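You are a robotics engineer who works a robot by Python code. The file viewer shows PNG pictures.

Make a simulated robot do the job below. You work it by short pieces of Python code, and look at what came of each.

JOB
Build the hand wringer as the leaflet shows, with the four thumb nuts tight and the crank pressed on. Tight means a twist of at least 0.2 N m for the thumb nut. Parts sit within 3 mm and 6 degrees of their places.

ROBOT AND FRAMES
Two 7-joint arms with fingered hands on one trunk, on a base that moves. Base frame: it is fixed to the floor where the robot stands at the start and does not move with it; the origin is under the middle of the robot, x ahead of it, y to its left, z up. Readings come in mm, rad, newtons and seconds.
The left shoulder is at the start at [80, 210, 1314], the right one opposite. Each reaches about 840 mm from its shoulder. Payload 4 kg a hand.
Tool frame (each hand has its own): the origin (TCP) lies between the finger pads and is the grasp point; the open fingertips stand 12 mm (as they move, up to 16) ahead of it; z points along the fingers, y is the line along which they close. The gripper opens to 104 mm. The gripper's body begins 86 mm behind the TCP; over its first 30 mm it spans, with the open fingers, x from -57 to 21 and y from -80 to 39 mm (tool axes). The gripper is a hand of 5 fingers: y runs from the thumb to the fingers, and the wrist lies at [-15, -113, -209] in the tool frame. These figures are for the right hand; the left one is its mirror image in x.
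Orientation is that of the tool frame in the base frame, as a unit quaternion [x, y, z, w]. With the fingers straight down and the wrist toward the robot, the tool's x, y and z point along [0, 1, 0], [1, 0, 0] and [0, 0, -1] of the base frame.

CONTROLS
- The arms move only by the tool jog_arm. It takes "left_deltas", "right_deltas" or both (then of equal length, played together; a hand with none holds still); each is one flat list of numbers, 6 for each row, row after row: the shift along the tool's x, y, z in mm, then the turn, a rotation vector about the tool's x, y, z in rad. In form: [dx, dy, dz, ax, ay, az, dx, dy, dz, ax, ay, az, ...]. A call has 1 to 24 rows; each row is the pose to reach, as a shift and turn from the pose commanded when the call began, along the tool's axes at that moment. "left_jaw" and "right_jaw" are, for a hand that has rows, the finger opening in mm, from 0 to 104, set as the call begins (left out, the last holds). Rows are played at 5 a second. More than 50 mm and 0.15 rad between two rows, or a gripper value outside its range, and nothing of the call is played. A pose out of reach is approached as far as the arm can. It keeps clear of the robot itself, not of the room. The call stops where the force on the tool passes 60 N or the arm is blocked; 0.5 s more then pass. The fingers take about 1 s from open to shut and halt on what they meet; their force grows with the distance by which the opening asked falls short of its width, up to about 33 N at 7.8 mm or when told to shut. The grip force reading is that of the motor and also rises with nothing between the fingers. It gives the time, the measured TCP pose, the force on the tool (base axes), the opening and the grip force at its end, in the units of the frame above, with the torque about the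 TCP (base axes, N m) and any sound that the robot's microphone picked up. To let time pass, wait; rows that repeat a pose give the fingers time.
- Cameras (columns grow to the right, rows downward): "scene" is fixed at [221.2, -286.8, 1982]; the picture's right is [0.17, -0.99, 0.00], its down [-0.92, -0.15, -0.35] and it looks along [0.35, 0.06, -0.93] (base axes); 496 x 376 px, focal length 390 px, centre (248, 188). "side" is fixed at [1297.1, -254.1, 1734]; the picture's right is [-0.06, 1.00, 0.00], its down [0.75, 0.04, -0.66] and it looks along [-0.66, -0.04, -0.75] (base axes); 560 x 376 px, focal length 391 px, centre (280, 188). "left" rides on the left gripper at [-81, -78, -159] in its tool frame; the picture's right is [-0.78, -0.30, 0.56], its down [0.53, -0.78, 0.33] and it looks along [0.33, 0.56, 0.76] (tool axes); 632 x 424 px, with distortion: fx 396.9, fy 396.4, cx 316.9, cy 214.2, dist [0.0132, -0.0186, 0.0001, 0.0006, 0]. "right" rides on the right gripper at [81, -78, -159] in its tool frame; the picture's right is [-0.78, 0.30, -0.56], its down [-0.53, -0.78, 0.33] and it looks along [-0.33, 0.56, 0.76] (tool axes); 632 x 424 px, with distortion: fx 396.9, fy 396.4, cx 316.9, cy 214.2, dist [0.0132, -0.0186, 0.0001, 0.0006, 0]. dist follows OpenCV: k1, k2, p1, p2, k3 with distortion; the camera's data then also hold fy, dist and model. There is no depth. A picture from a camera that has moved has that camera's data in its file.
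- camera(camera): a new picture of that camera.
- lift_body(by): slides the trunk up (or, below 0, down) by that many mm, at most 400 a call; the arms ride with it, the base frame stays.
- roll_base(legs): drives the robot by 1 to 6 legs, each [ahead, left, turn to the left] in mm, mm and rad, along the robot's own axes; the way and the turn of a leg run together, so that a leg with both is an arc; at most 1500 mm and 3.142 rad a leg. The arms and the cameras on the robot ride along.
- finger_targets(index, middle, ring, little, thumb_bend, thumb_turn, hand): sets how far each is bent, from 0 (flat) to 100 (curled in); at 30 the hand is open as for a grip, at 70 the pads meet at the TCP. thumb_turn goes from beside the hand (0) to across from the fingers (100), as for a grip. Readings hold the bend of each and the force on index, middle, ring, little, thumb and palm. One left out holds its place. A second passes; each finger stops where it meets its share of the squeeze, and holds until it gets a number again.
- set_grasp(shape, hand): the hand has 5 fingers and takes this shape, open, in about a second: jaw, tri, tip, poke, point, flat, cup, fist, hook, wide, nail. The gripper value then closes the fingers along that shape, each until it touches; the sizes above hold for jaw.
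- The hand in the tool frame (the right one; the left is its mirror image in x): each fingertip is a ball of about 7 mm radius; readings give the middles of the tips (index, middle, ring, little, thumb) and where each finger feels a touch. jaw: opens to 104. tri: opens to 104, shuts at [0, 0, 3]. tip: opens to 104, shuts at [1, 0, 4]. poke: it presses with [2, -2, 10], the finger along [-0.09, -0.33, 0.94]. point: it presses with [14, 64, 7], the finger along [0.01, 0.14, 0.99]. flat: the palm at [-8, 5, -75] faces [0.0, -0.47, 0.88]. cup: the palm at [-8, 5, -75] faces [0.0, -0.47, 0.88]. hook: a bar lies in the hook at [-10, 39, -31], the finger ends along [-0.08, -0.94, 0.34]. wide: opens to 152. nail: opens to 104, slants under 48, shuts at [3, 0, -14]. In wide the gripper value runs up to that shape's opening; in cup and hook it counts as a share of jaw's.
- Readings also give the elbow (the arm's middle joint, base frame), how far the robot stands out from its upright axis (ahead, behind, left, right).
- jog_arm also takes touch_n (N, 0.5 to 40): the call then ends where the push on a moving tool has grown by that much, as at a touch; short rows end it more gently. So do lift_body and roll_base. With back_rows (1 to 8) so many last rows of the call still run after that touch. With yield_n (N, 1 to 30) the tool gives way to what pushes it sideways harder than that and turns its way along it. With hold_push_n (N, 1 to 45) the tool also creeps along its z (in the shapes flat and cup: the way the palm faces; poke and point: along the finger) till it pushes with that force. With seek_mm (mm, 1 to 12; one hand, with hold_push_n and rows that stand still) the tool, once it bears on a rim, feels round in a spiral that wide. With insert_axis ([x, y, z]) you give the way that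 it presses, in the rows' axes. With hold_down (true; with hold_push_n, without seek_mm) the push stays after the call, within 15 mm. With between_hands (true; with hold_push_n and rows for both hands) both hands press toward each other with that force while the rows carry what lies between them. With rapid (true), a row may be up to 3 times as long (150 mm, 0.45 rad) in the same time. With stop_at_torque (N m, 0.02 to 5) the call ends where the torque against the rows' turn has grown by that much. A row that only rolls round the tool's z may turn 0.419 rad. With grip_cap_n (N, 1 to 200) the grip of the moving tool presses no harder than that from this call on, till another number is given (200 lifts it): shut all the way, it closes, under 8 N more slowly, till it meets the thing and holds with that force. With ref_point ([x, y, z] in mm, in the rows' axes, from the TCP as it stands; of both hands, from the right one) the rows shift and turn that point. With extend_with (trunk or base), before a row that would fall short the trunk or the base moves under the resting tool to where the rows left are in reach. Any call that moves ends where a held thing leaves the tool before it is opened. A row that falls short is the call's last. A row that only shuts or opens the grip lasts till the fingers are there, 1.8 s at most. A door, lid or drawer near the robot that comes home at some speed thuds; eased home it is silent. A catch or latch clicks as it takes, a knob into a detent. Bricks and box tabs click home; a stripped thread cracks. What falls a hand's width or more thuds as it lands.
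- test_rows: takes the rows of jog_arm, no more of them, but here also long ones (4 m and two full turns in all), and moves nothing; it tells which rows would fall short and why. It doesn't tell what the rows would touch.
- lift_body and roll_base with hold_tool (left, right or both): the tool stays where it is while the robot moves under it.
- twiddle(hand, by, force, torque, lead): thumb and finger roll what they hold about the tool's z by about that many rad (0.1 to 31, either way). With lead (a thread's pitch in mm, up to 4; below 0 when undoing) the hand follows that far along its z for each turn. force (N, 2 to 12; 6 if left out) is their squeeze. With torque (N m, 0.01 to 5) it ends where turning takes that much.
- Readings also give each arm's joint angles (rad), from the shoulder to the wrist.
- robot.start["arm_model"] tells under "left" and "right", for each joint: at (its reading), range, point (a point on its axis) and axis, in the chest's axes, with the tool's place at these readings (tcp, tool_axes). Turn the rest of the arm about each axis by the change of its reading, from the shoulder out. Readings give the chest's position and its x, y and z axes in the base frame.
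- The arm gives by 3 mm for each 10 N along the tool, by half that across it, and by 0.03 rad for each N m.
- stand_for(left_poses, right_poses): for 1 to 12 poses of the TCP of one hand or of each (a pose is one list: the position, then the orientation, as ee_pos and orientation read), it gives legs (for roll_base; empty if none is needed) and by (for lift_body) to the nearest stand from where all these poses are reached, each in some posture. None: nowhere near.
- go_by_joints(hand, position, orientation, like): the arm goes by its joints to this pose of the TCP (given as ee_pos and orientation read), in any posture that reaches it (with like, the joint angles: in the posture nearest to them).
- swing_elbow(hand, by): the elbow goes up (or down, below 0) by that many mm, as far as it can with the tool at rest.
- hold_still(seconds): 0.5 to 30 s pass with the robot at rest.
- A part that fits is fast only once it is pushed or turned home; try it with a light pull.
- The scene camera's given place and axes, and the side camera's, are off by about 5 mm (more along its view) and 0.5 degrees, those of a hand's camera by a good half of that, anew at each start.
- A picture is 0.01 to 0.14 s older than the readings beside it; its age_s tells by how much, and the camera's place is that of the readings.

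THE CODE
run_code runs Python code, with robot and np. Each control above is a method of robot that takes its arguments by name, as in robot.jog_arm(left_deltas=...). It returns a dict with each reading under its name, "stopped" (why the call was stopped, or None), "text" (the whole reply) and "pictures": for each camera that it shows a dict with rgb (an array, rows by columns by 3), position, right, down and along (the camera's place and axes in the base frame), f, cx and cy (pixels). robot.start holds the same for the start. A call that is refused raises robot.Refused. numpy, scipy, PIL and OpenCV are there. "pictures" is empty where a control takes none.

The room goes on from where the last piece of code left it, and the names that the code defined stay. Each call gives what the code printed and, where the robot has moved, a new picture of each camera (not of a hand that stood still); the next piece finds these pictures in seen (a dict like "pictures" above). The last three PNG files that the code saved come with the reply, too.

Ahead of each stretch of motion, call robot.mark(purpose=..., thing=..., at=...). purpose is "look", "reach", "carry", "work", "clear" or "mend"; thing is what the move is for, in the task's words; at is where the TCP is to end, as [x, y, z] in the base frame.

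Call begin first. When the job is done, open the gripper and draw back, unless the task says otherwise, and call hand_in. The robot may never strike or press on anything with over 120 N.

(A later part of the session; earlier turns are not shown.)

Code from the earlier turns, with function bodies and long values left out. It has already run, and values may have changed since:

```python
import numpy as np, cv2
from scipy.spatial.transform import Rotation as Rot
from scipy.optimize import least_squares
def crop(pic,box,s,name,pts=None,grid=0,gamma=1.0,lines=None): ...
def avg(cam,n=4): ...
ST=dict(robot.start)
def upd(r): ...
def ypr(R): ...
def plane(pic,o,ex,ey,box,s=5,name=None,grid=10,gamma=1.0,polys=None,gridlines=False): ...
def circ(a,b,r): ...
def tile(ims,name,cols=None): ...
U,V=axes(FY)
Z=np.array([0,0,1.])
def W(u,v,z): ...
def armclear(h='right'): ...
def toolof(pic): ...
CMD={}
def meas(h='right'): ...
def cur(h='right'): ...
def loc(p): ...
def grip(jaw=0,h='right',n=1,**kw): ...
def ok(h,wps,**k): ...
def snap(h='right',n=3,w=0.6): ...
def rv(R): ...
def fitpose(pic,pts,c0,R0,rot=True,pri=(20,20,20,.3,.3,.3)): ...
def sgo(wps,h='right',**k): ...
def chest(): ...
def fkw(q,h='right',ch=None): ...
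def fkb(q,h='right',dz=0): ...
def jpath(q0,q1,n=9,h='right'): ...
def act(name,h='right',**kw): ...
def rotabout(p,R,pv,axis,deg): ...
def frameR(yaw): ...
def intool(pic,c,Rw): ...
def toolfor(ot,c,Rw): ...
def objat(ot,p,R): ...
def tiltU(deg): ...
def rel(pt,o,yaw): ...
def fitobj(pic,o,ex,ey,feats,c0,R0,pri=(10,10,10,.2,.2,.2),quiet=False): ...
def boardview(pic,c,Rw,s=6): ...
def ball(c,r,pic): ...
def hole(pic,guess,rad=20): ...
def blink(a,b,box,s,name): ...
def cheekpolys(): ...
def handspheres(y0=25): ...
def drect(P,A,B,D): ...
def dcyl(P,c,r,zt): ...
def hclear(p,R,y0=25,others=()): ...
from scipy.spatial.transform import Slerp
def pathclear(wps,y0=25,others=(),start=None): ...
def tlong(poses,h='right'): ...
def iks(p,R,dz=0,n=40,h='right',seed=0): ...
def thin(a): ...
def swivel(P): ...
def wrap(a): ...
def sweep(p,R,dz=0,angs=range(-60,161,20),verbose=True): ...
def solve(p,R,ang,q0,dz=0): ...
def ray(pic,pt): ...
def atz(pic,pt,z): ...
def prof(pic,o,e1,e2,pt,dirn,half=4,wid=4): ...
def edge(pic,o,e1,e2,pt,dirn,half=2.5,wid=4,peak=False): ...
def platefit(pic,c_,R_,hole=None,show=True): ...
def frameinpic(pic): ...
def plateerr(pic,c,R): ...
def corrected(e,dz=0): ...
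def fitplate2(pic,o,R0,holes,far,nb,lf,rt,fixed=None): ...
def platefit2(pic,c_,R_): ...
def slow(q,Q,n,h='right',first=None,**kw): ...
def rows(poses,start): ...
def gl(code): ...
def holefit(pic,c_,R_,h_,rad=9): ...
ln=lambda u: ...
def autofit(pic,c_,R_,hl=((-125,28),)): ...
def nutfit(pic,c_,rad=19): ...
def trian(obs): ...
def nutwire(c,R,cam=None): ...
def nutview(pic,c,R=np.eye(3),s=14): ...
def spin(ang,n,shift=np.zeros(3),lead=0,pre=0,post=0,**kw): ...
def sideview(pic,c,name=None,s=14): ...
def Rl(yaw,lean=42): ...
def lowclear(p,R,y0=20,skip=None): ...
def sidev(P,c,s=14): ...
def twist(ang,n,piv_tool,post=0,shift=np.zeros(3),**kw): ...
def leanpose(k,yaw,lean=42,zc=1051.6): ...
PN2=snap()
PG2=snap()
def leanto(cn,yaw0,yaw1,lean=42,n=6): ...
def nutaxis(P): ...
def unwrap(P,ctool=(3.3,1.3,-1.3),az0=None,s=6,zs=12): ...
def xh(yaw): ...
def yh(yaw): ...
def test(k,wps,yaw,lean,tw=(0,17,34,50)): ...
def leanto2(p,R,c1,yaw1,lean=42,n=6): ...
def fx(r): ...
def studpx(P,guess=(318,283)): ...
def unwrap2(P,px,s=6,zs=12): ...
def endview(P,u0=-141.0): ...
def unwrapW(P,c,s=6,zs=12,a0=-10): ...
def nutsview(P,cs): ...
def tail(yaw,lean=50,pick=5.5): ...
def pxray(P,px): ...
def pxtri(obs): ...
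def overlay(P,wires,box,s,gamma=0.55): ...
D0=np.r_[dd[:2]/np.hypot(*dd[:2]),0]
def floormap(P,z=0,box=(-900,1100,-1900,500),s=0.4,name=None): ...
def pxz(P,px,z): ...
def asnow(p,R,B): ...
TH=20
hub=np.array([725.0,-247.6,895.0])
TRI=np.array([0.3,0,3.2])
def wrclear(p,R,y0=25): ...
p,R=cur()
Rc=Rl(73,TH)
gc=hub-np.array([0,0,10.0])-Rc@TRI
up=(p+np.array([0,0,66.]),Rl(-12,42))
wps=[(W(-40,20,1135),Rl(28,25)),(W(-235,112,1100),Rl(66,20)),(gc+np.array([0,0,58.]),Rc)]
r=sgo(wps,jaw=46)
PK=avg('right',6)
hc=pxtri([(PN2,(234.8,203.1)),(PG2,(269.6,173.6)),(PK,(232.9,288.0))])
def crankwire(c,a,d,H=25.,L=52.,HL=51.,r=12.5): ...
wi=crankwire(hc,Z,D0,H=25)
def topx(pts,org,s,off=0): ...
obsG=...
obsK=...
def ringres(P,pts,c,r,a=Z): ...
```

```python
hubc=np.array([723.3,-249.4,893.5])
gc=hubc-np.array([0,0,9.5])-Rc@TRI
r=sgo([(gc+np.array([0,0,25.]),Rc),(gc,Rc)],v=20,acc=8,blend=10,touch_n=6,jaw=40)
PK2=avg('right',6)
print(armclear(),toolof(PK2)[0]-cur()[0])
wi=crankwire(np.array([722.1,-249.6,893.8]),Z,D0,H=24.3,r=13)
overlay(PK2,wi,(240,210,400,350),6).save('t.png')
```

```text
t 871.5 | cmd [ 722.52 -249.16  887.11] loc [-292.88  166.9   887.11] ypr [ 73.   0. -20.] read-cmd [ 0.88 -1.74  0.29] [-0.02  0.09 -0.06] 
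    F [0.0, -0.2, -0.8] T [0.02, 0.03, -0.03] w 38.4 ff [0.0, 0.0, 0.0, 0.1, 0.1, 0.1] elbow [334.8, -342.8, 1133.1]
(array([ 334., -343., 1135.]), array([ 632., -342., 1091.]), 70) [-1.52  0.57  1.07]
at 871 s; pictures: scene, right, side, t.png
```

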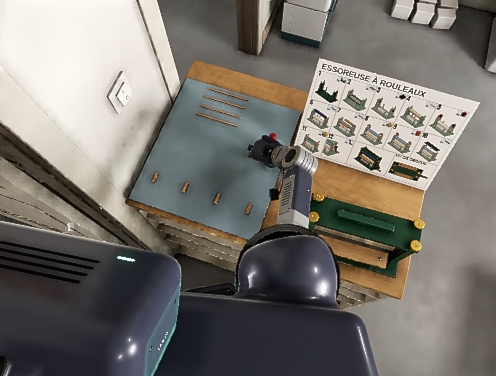

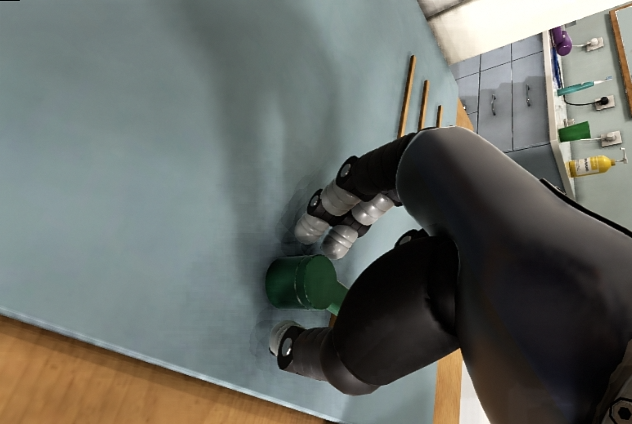

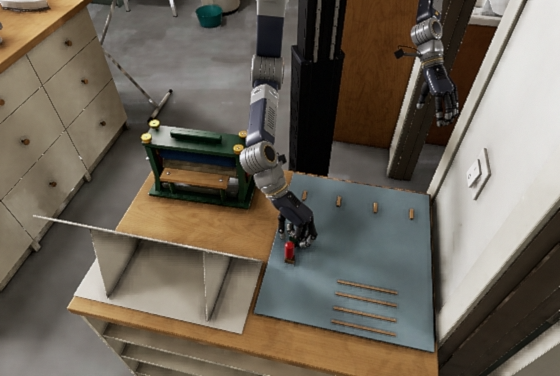

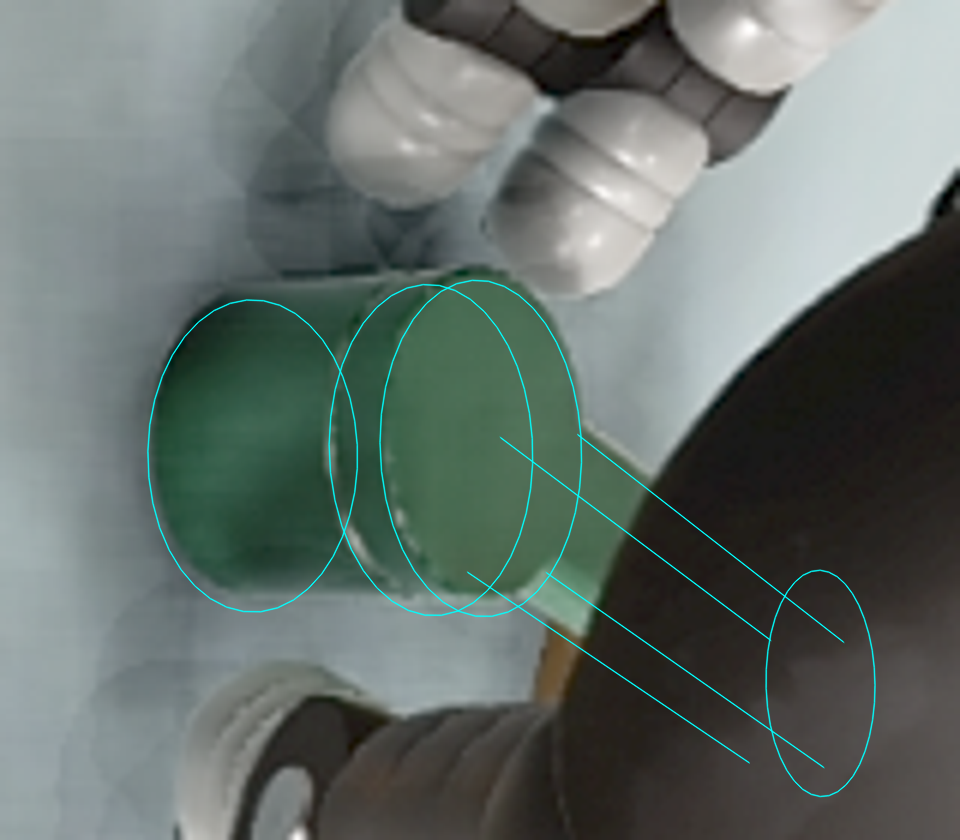

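```python
r=grip(5,grip_cap_n=17)
if r['right_finger forces'][4]<12: r=grip(5)
print(r['right_touch'])
PK3=avg('right',6)
wi=crankwire(np.array([722.5,-248.4,893.8]),Z,D0,H=24.3,r=13)
overlay(PK3,wi,(240,210,400,350),6).save('t.png')
```

```text
t 872.8 | cmd [ 722.52 -249.16  887.11] loc [-292.88  166.9   887.11] ypr [ 73.   0. -20.] read-cmd [ 0.28 -1.44 -0.81] [ 0.01 -0.03 -0.28] 
    F [-0.1, 0.6, 0.3] T [-0.01, 0.05, -0.01] w 18.1 ff [7.5, 5.5, 0.1, 0.0, 13.3, 0.0] elbow [334.8, -342.8, 1133.1]
    tips [[9.8, 14.7, 3.7], [-8.9, 17.1, 4.0], [-25.0, -7.1, -61.0], [-35.5, -7.4, -65.1], [-0.8, -16.9, 3.4]] [64.0, 63.0, 99.0, 100.0, 63.0, 100.0]
[[8.3, 10.7, 4.8], [-6.9, 12.6, 1.9], None, None, [-1.4, -11.8, 3.5]]
at 873 s; pictures: scene, right, side, t.png
```

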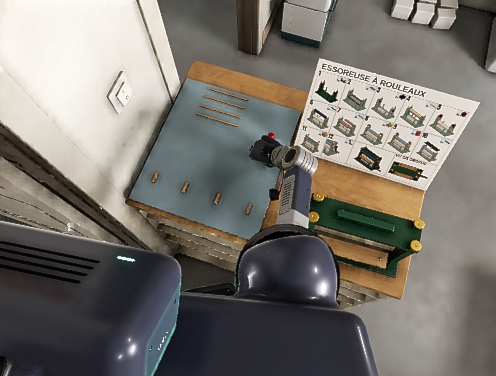

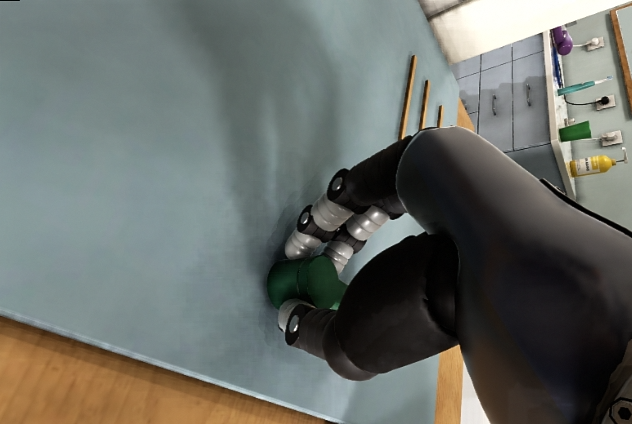

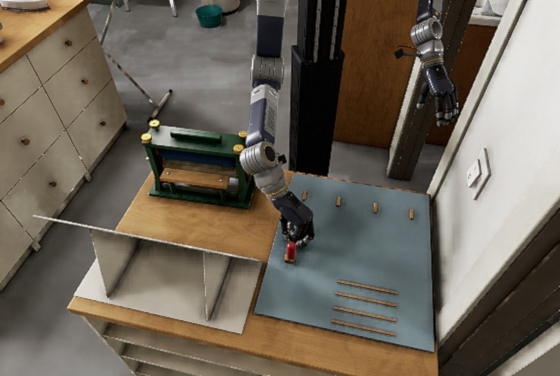

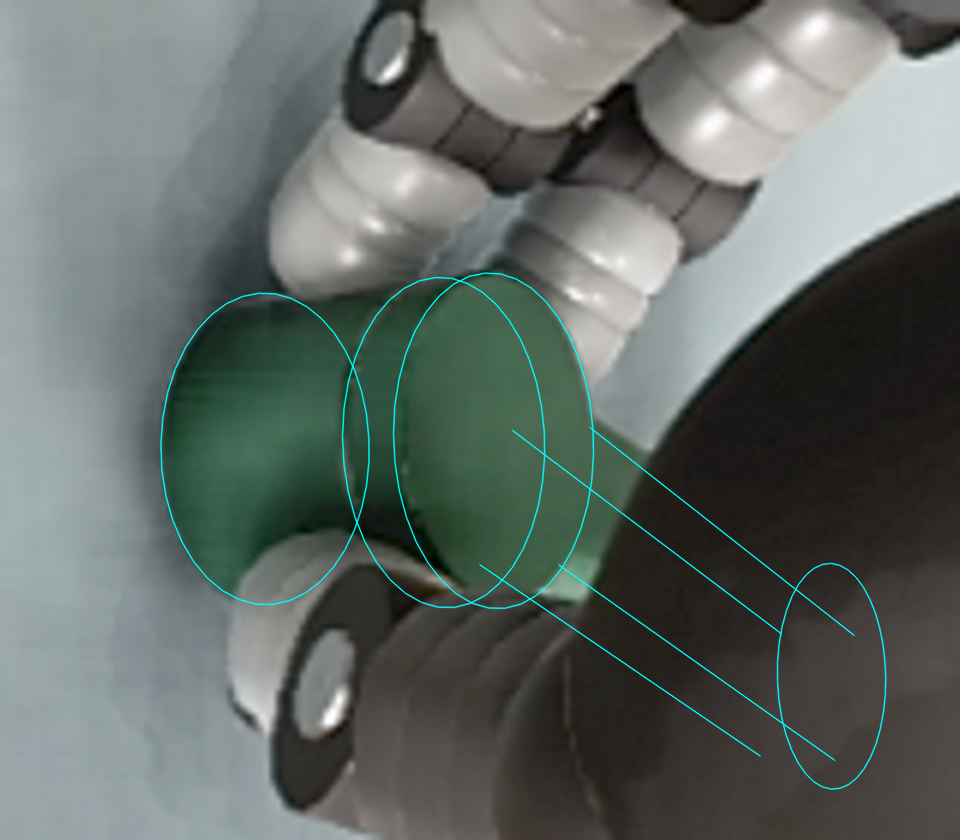

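```python
pt,Rt=toolof(PK3)
CK=(Rt.T@(np.array([722.5,-248.4,893.8])-pt),Rt.T@Z,Rt.T@D0); print([x.round(3) for x in CK])
p,R=cur()
robot.mark(purpose='carry',thing='crank',at=[float(x) for x in W(165,0,943)])
r=sgo([(p+np.array([0,0,35.]),R)],v=10,acc=4)
PK4=avg('right',6); print(r['right_touch'],r['right_finger forces'])
blink(PK3,PK4,(240,210,400,350),6,'b.png')
S4=avg('side',4); crop(S4,(260,195,340,275),10,'c.png',gamma=0.7)
```

```text
[array([-3.76,  0.25, -5.33]), array([-0.34, -0.  , -0.94]), array([-0.94,  0.11,  0.34])]
t 874.4 | cmd [ 722.52 -249.16  922.11] loc [-292.88  166.9   922.11] ypr [ 73.   0. -20.] read-cmd [0.08 1.06 0.89] [-0.03 -0.02 -0.05] 
    F [0.1, -0.1, -0.4] T [-0.01, 0.04, 0.01] w 17.3 ff [9.8, 6.4, 0.1, 0.0, 15.3, 0.0] elbow [333.1, -342.3, 1133.7]
[[8.8, 11.2, 4.4], [-7.2, 12.0, 1.6], None, None, [-0.3, -11.5, 2.8]] [9.8, 6.4, 0.1, 0.0, 15.3, 0.0]
at 874 s; pictures: scene, right, side, b.png, c.png
```

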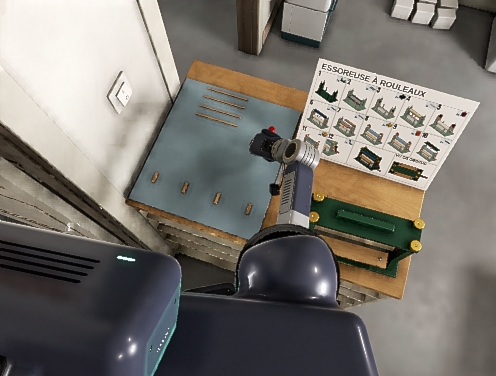

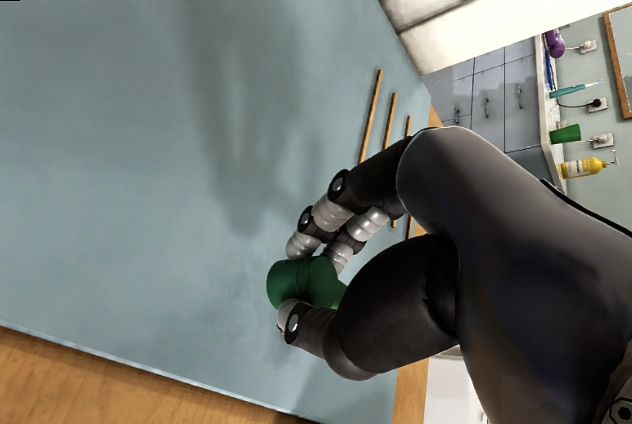

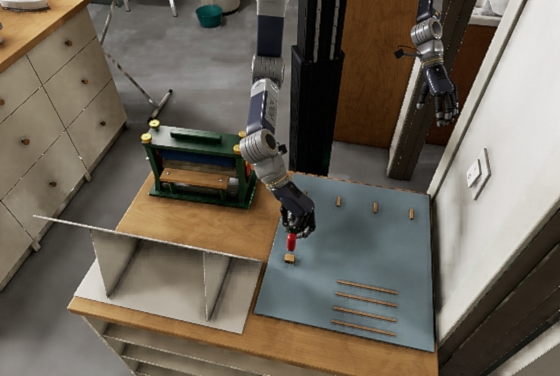

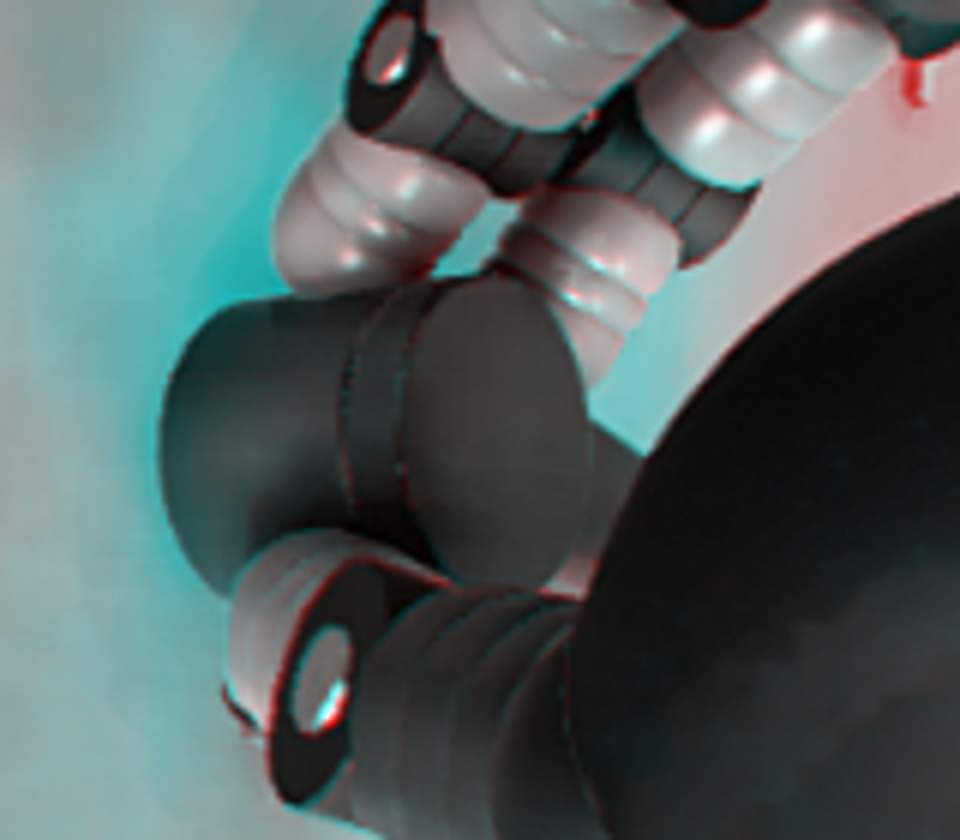

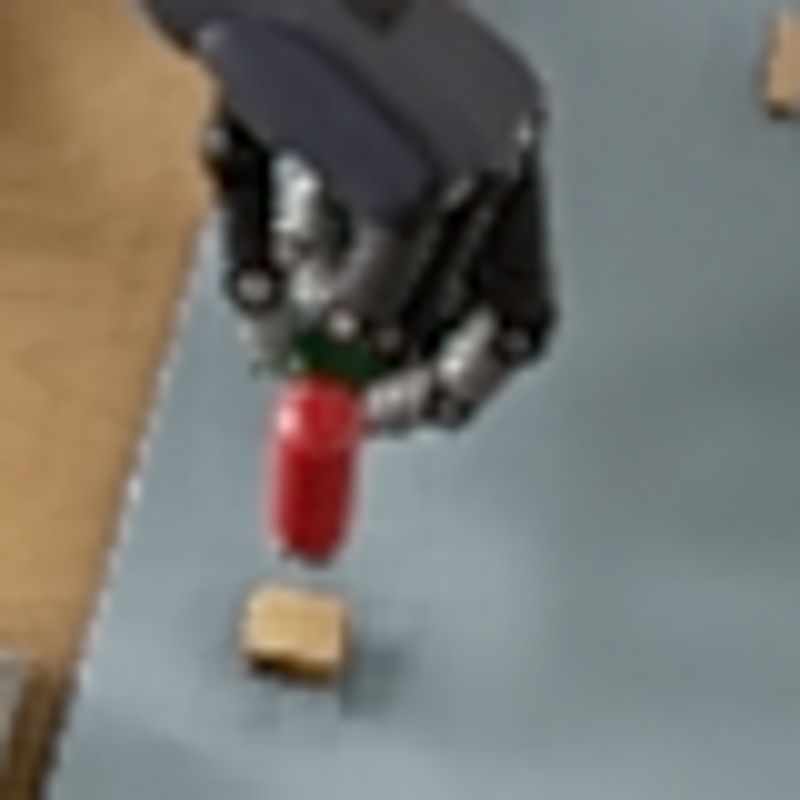

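```python
def crankpose(back,a=None,d=None,ck=None):
    "tool pose that puts the hub's back at this point, its axis along a, the arm along d"
    ck=ck or CK; a=U if a is None else a; d=-Z if d is None else d
    Mt=np.c_[ck[1],ck[2],np.cross(ck[1],ck[2])]; Mw=np.c_[a,d,np.cross(a,d)]; Q=Mw@Mt.T
    Q=Rot.from_matrix(Q).as_matrix(); return back-Q@ck[0],Q
B0=np.array(ST['robot x, y, heading']); B1=np.r_[W(100,-445,0)[:2],-0.05]
pf,Rf=crankpose(W(225,0,1160)); print(loc(pf),ypr(Rf))
pc,Rcar=asnow(pf,Rf,B1); print(loc(pc),ypr(Rcar))
p,R=cur(); sl=Slerp([0,1],Rot.from_matrix([R,Rcar]))
wps=[(p+np.array([-5,0,90.]),sl(0.08).as_matrix()),(0.5*(p+pc)+np.array([0,25,85.]),sl(0.45).as_matrix()),(pc,Rcar)]
def crankpts(p,R):
    c=p+R@CK[0]; a=R@CK[1]; d=R@CK[2]
    return np.array([c,c-12*a,c-20*a,c+26*d-4*a]+[c+52*d+t*a for t in (-2,15,30,45)])
def crclear(p,R):
    L=np.array([loc(x) for x in crankpts(p,R)])
    return round(float((np.linalg.norm(np.maximum(np.abs(L-[0,0,960])-[143,42,102],0),axis=1)-13).min()))
pp=[(p,R)]+wps
for a,b in zip(pp[:-1],pp[1:]):
    s2=Slerp([0,1],Rot.from_matrix([a[1],b[1]]))
    print(np.min([np.r_[wrclear(a[0]+(b[0]-a[0])*t,s2(t).as_matrix())[:2],crclear(a[0]+(b[0]-a[0])*t,s2(t).as_matrix())] for t in np.linspace(0,1,10)],axis=0))
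rest=[asnow(*crankpose(W(*x)),B1) for x in ((225,0,1050),(215,0,942.5),(170,0,942.5))]
print(ok('right',wps),tlong(wps+rest)[:200])
sweep(pc,Rcar); print(); sweep(*rest[-1]);
th=B1[2]-B0[2]; dw=B1[:2]-B0[:2]; m=B0[2]+th/2
leg=np.r_[np.array([[np.cos(m),np.sin(m)],[-np.sin(m),np.cos(m)]])@dw/np.sinc(th/2/np.pi),th]; print(leg)
```

```text
[ 218.71   -0.06 1161.74] [-23.9  18.4  69.2]
[-391.71   37.58 1161.74] [-0.7 18.4 69.2]
[ 47.  84. 179.]
[ 98. 133. 179.]
[124. 237. 191.]
(17, 'every row is in reach') every row is in reach
right fingertips at the last pose, as now bent (base frame): [[602.0, -72.0, 950.0], [604.0, -79.0, 933.0], [605.0, -152.0, 943.0], [607.0, -160.0, 934.0], [573.0, -85.0, 945.0]]
-60 [-0.71  0.82  1.88  1.81  0.38 -2.05 -0.37] -0.05 6
-40 [-0.81  0.55  1.74  1.81  0.7  -1.91 -0.11] 0.1 6
-20 [-0.88  0.28  1.58  1.81  0.96 -1.71  0.08] 0.3 6
0 [ 0.47  0.03  0.02  1.81  1.18 -1.47  0.21] 0.54 6
20 [ 1.86  0.28 -1.58  1.81  1.38 -1.2   0.29] 0.01 1
40 [ 1.8   0.55 -1.74  1.81  1.58 -0.93  0.32] 0.07 1
60 [ 1.7   0.82 -1.88  1.81  1.83 -0.66  0.27] 0.17 1
80 [ 1.57  1.07 -2.02  1.81  2.26 -0.41  0.02] 0.29 1
100 [ 1.43  1.31 -2.18  1.81 -3.1  -0.29 -0.72] -0.24 5
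120 [ 1.25  1.52 -2.37  1.81 -2.22 -0.43 -1.42] 0.2 3
140 [ 1.03  1.69 -2.59  1.81 -1.81 -0.68 -1.65] -0.03 3
160 [ 0.77  1.8  -2.85  1.81 -1.57 -0.95 -1.69] -0.29 3

-60 [ 2.31 -0.53 -1.1   1.11  0.6  -1.51 -0.77] -0.44 1
-40 [ 2.14 -0.36 -1.24  1.11  0.88 -1.39 -0.64] -0.27 1
-20 [ 1.96 -0.18 -1.37  1.11  1.15 -1.23 -0.54] -0.1 1
0 [ 0.4  -0.01 -0.11  1.11  1.42 -1.06 -0.48] 0.95 6
20 [ 1.77  0.18 -1.77  1.11  1.72 -0.87 -0.48] 0.1 1
40 [ 1.59  0.36 -1.9   1.11  2.08 -0.7  -0.56] 0.28 1
60 [ 1.42  0.53 -2.04  1.11  2.54 -0.57 -0.77] 0.32 5
80 [ 1.26  0.68 -2.2   1.11  3.14 -0.51 -1.11] -0.27 5
100 [ 1.08  0.82 -2.37  1.11 -2.55 -0.56 -1.46] 0.2 3
120 [ 0.9   0.94 -2.55  1.11 -2.09 -0.7  -1.67] 0.02 3
140 [ 0.7   1.03 -2.74  1.11 -1.73 -0.87 -1.75] -0.17 3
160 [ 0.5   1.08 -2.94  1.11 -1.43 -1.05 -1.75] -0.37 3
[-139.65 -406.39   -0.4 ]
at 874 s; pictures: scene, side
```

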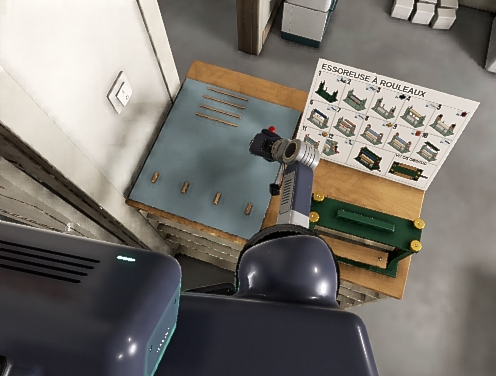

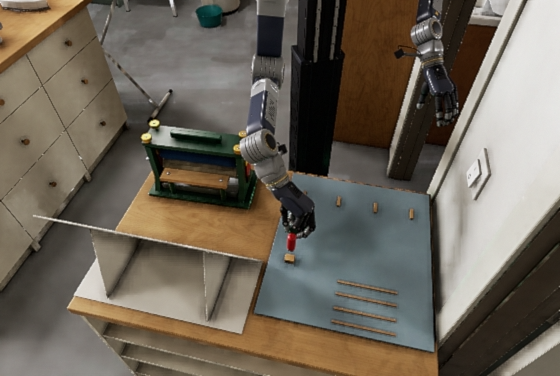

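```python
r=sgo(wps,v=30,acc=8)
PK5=avg('right',4); print(r['right_touch'],r['right_finger forces'],r['right_joint angles'],loc(np.array(r['right_elbow'])))
blink(PK4,PK5,(240,210,400,350),6,'b.png')
```

```text
t 879.2 | cmd [ 605.53 -136.01 1161.74] loc [-391.71   37.58 1161.74] ypr [-0.7 18.4 69.2] read-cmd [-0.13  0.31  0.16] [-0.18  0.32  0.25] 
    F [-0.2, 0.4, -0.6] T [0.04, -0.02, 0.0] w 16.4 ff [10.5, 7.0, 0.0, 0.0, 15.8, 0.1] elbow [279.5, -318.9, 1131.0]
[[7.1, 10.9, 5.0], [-7.1, 13.2, 2.7], None, None, [0.7, -11.7, 3.1]] [10.5, 7.0, 0.0, 0.0, 15.8, 0.1] [0.625, 0.024, -0.129, 1.826, 1.182, -1.477, 0.216] [-172.27 -265.06 1131.  ]
at 879 s; pictures: scene, right, side, b.png
```

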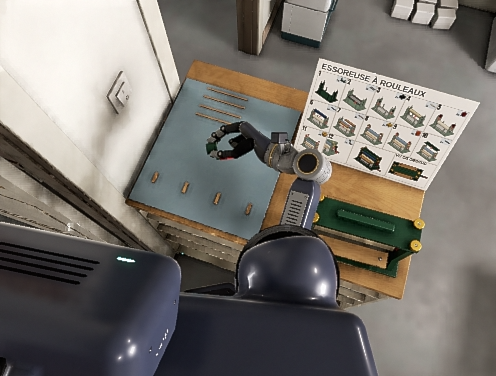

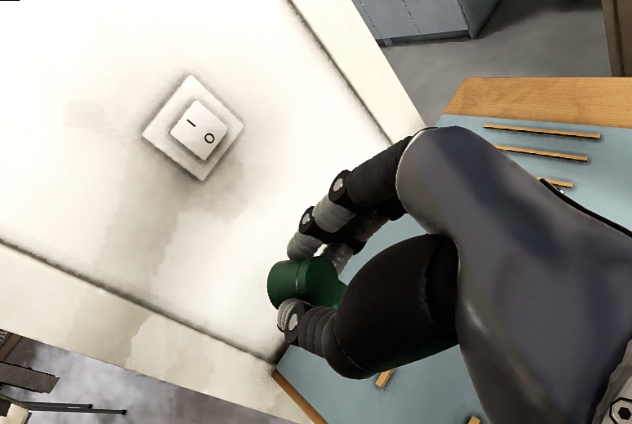

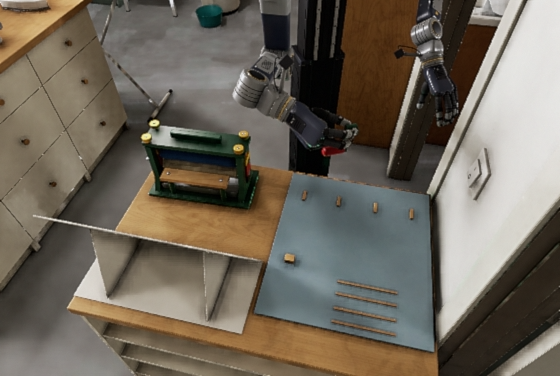

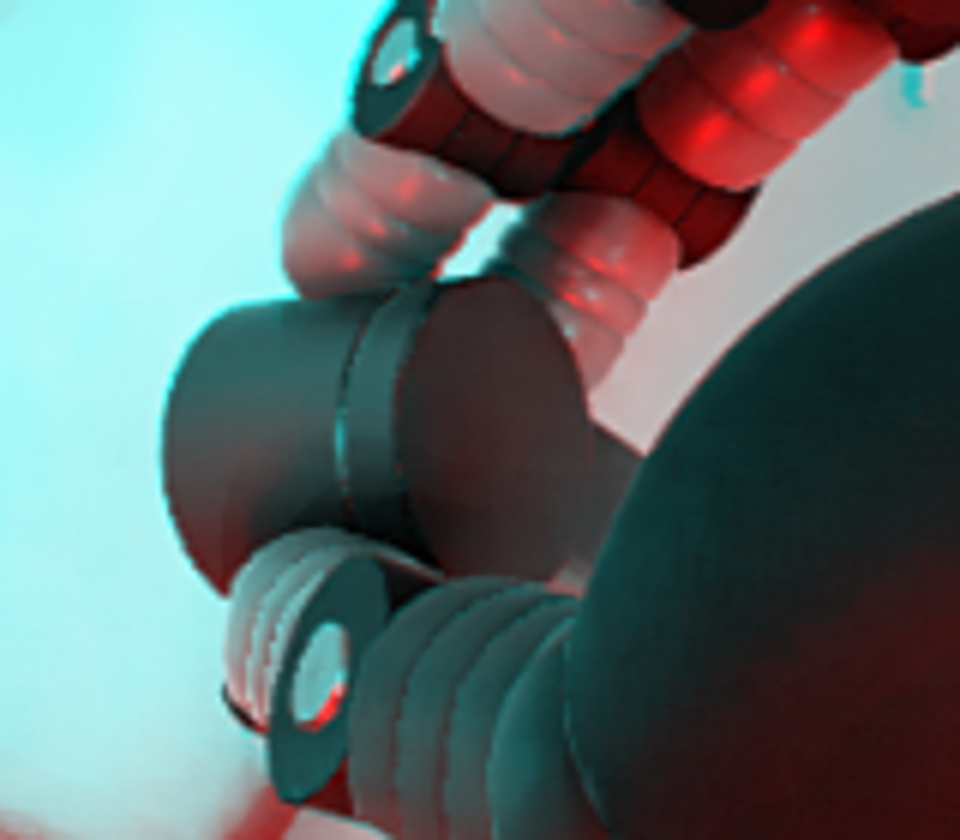

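```python
r=robot.roll_base(legs=[[float(x) for x in leg]]); upd(r); CMD.clear()
print(r['stopped'],r['robot x, y, heading'],B1,loc(np.r_[r['robot x, y, heading'][:2],0]))
print('right',loc(np.array(r['right_ee_pos'])),ypr(meas()[1]),'left',loc(np.array(r['left_ee_pos'])),r['right_finger forces'],r['right_touch'])
print([l for l in r['text'].split('\n') if not l.startswith(('left','right','chest'))])
PK6=avg('right',4)
blink(PK5,PK6,(240,210,400,350),6,'b.png')
```

```text
None [69.5, -571.0, -0.056] [  69.21 -568.48   -0.05] [ 102.47 -444.42    0.  ]
right [ 221.77    2.51 1161.9 ] [-24.7  19.1  69.3] left [-142.17 -199.43  990.8 ] [10.4, 7.0, 0.0, 0.1, 15.7, 0.1] [[7.4, 11.2, 5.0], [-6.7, 13.8, 3.1], None, None, [-0.2, -11.4, 3.2]]
['clock: 882.4', 'trunk travel left (down, up): [-806.0, 34.0]', 'robot x, y, heading: [69.5, -571.0, -0.056]', 'stands out: [490.0, 270.0, 456.0, 399.0]']
at 882 s; pictures: scene, right, left, side, b.png
```

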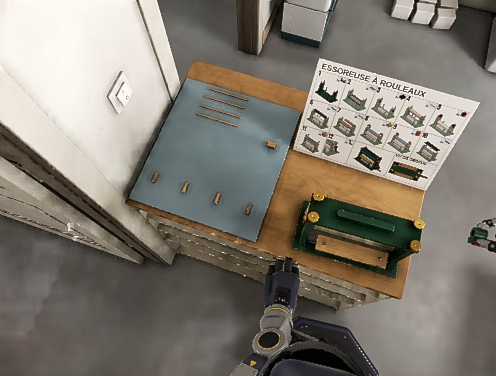

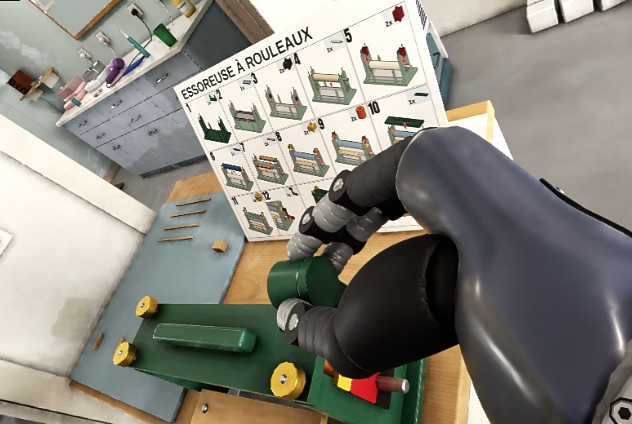

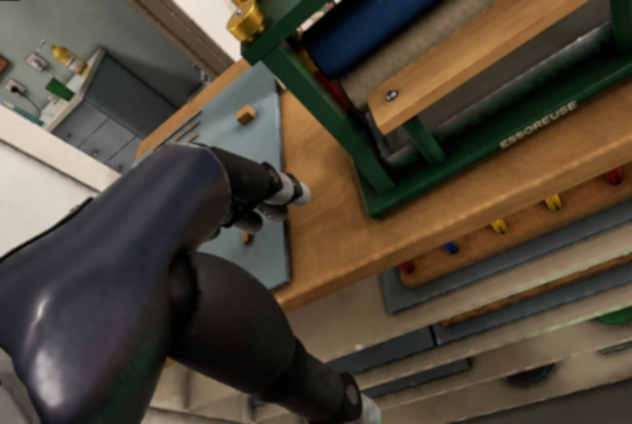

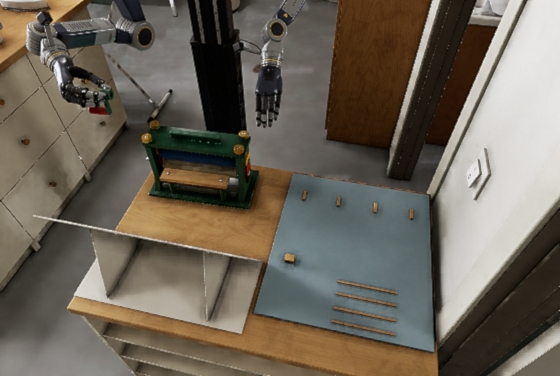

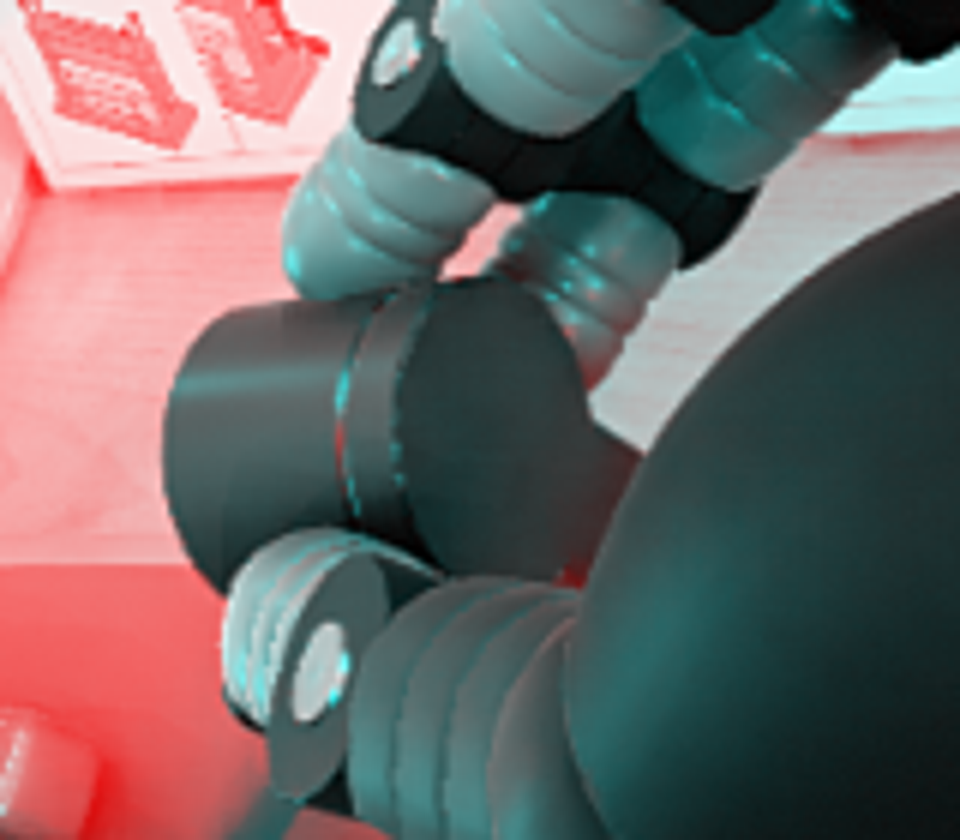

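```python
PK6=avg('right',8)
pa,Ra=crankpose(W(230,0,942.5))
r=sgo([(pa+np.array([0,0,60.]),Ra),(pa,Ra)],v=30,acc=8)
PK7=avg('right',10); print(r['right_touch'],r['right_finger forces'],r['right_joint angles'],toolof(PK7)[0]-cur()[0])
def shaftwire(v=0,z=942.5,ut=167.,r=6.):
    t=np.linspace(0,2*np.pi,30)[:,None]; ring=np.cos(t)*V+np.sin(t)*Z
    return [W(ut,v,z)+r*ring,W(138,v,z)+r*ring]
overlay(PK6,shaftwire(),(330,350,450,424),8).save('a.png')
pt,Rt=toolof(PK7)
overlay(PK7,shaftwire()+crankwire(pt+Rt@CK[0],Rt@CK[1],Rt@CK[2],H=24.3,r=13)[:3],(160,220,360,350),7).save('b.png')
```

```text
t 884.9 | cmd [ 496.82 -742.92  944.24] loc [223.71  -0.06 944.24] ypr [-23.9  18.4  69.2] read-cmd [-1.82 -0.08  0.36] [ 0.02  0.26 -0.09] 
    F [-0.4, 0.0, -1.2] T [0.02, 0.0, 0.02] w 16.4 ff [10.4, 6.8, 0.1, 0.0, 15.5, 0.0] elbow [132.2, -783.8, 1127.7]
[[6.6, 11.5, 4.9], [-7.4, 12.0, 1.9], None, None, [-0.6, -11.9, 2.6]] [10.4, 6.8, 0.1, 0.0, 15.5, 0.0] [0.607, 0.038, -0.101, 1.066, 1.344, -1.246, -0.51] [-1.25  1.47  1.17]
at 885 s; pictures: scene, right, side, a.png, b.png
```

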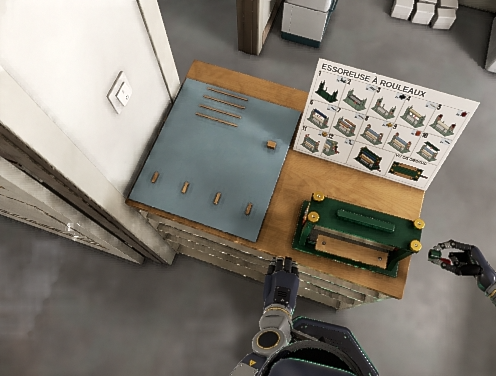

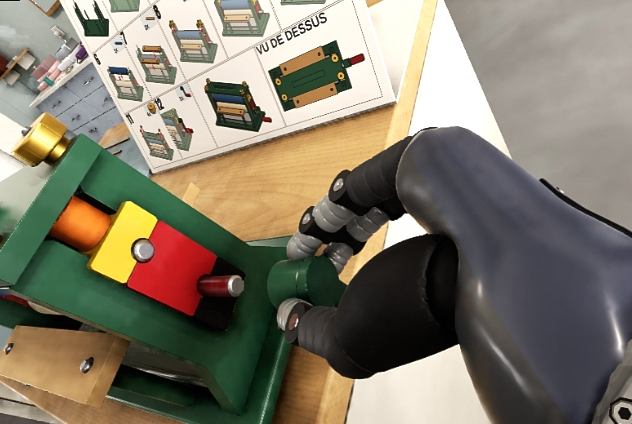

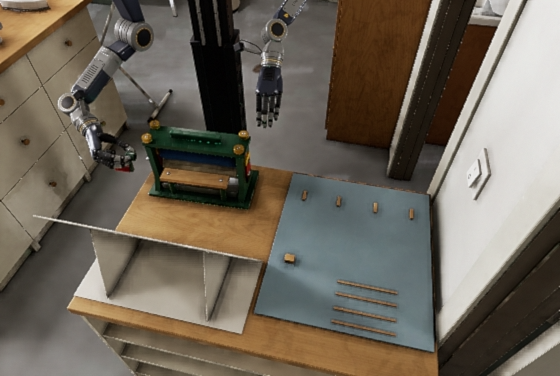

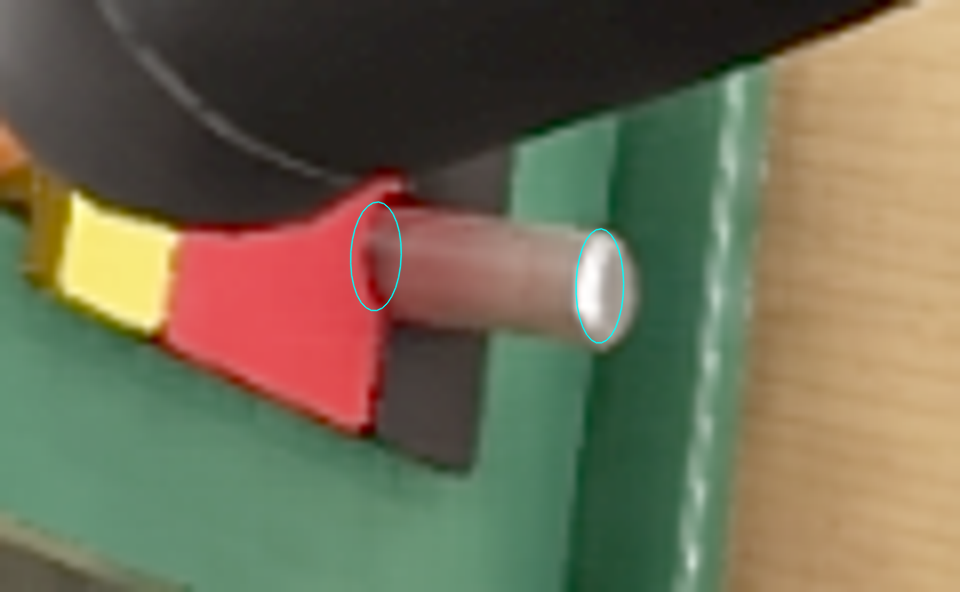

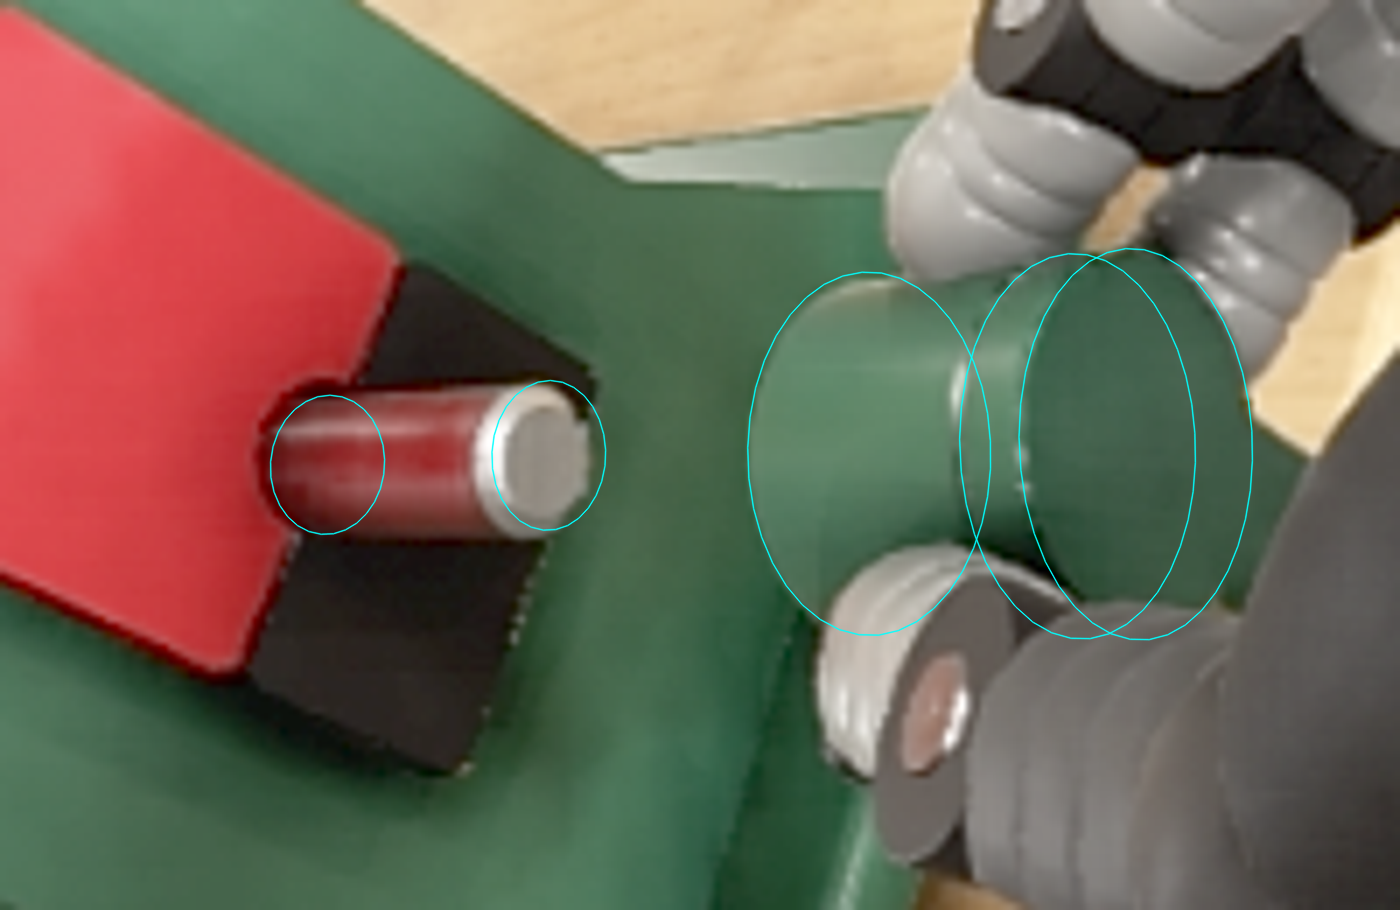

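```python
tip=pxtri([(PK6,(406.4,385.7)),(PK7,(238.0,286.0))]); print('shaft end',loc(tip))
o,d=pxray(PK7,(238.0,286.0)); print('ray dir',[(d@x).round(2) for x in (U,V,Z)])
for uu in (165,166,167,168,169):
    t=(uu-loc(o)[0])/(d@U); print(uu,loc(o+t*d))
back=pt+Rt@CK[0]; a=Rt@CK[1]; print('hub back',loc(back),'mouth',loc(back-24.3*a),'axis',[(a@x).round(3) for x in (U,V,Z)],'arm',[((Rt@CK[2])@x).round(3) for x in (U,V,Z)])
plane(PK7,W(138,0,942.5),V,Z,(-45,45,-30,75),s=9,gamma=0.6,grid=5,name='t.png',polys=[circ(0,0,6)]);
```

```text
miss [0.6, 0.6]
shaft end [169.34  -1.01 943.85]
ray dir [np.float64(-0.76), np.float64(0.28), np.float64(-0.59)]
165 [165.    -0.03 940.62]
166 [166.    -0.41 941.4 ]
167 [167.    -0.78 942.19]
168 [168.    -1.15 942.97]
169 [169.    -1.53 943.75]
hub back [228.68  -1.42 943.65] mouth [204.38  -1.41 943.73] axis [np.float64(1.0), np.float64(-0.0), np.float64(-0.003)] arm [np.float64(-0.003), np.float64(-0.003), np.float64(-1.0)]
at 885 s; pictures: t.png
```

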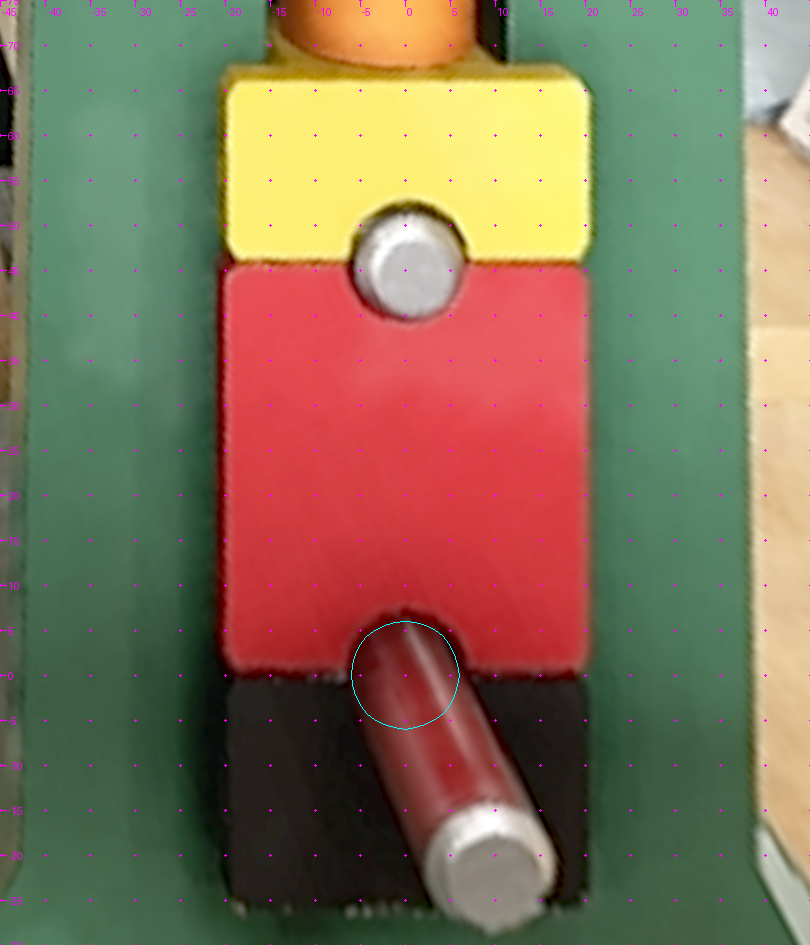

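```python
p,R=cur()
q=p+0.4*V
robot.mark(purpose='work',thing='crank',at=[float(x) for x in q-57*U])
r=sgo([(q-28*U,R),(q-60*U,R)],v=8,acc=4,blend=4,touch_n=5)
PK8=avg('right',6); pt,Rt=toolof(PK8)
print('hub back',loc(pt+Rt@CK[0]),'F uvz',[(np.array(r['right_ft_force'])@x).round(1) for x in (U,V,Z)],r['right_touch'])
overlay(PK8,shaftwire(-1,943.8,169.3)+crankwire(pt+Rt@CK[0],Rt@CK[1],Rt@CK[2],H=24.3,r=13)[:3],(190,220,370,350),7).save('b.png')
```

```text
t 887.9 | cmd [ 504.17 -683.37  944.24] loc [163.71   0.34 944.24] ypr [-23.9  18.4  69.2] read-cmd [-1.07 -1.23  0.66] [ 0.07  0.31 -0.16] 
    F [-0.2, -2.8, -2.4] T [0.0, -0.02, 0.0] w 16.4 ff [9.9, 8.0, 0.1, 0.0, 15.9, 0.1] elbow [114.7, -773.7, 1130.6]
   > heard: snap
hub back [172.43   0.16 943.19] F uvz [np.float64(2.8), np.float64(0.1), np.float64(-2.4)] [[6.6, 11.4, 4.9], [-7.5, 12.8, 2.0], None, None, [-1.2, -12.3, 2.4]]
at 888 s; pictures: scene, right, side, b.png
```

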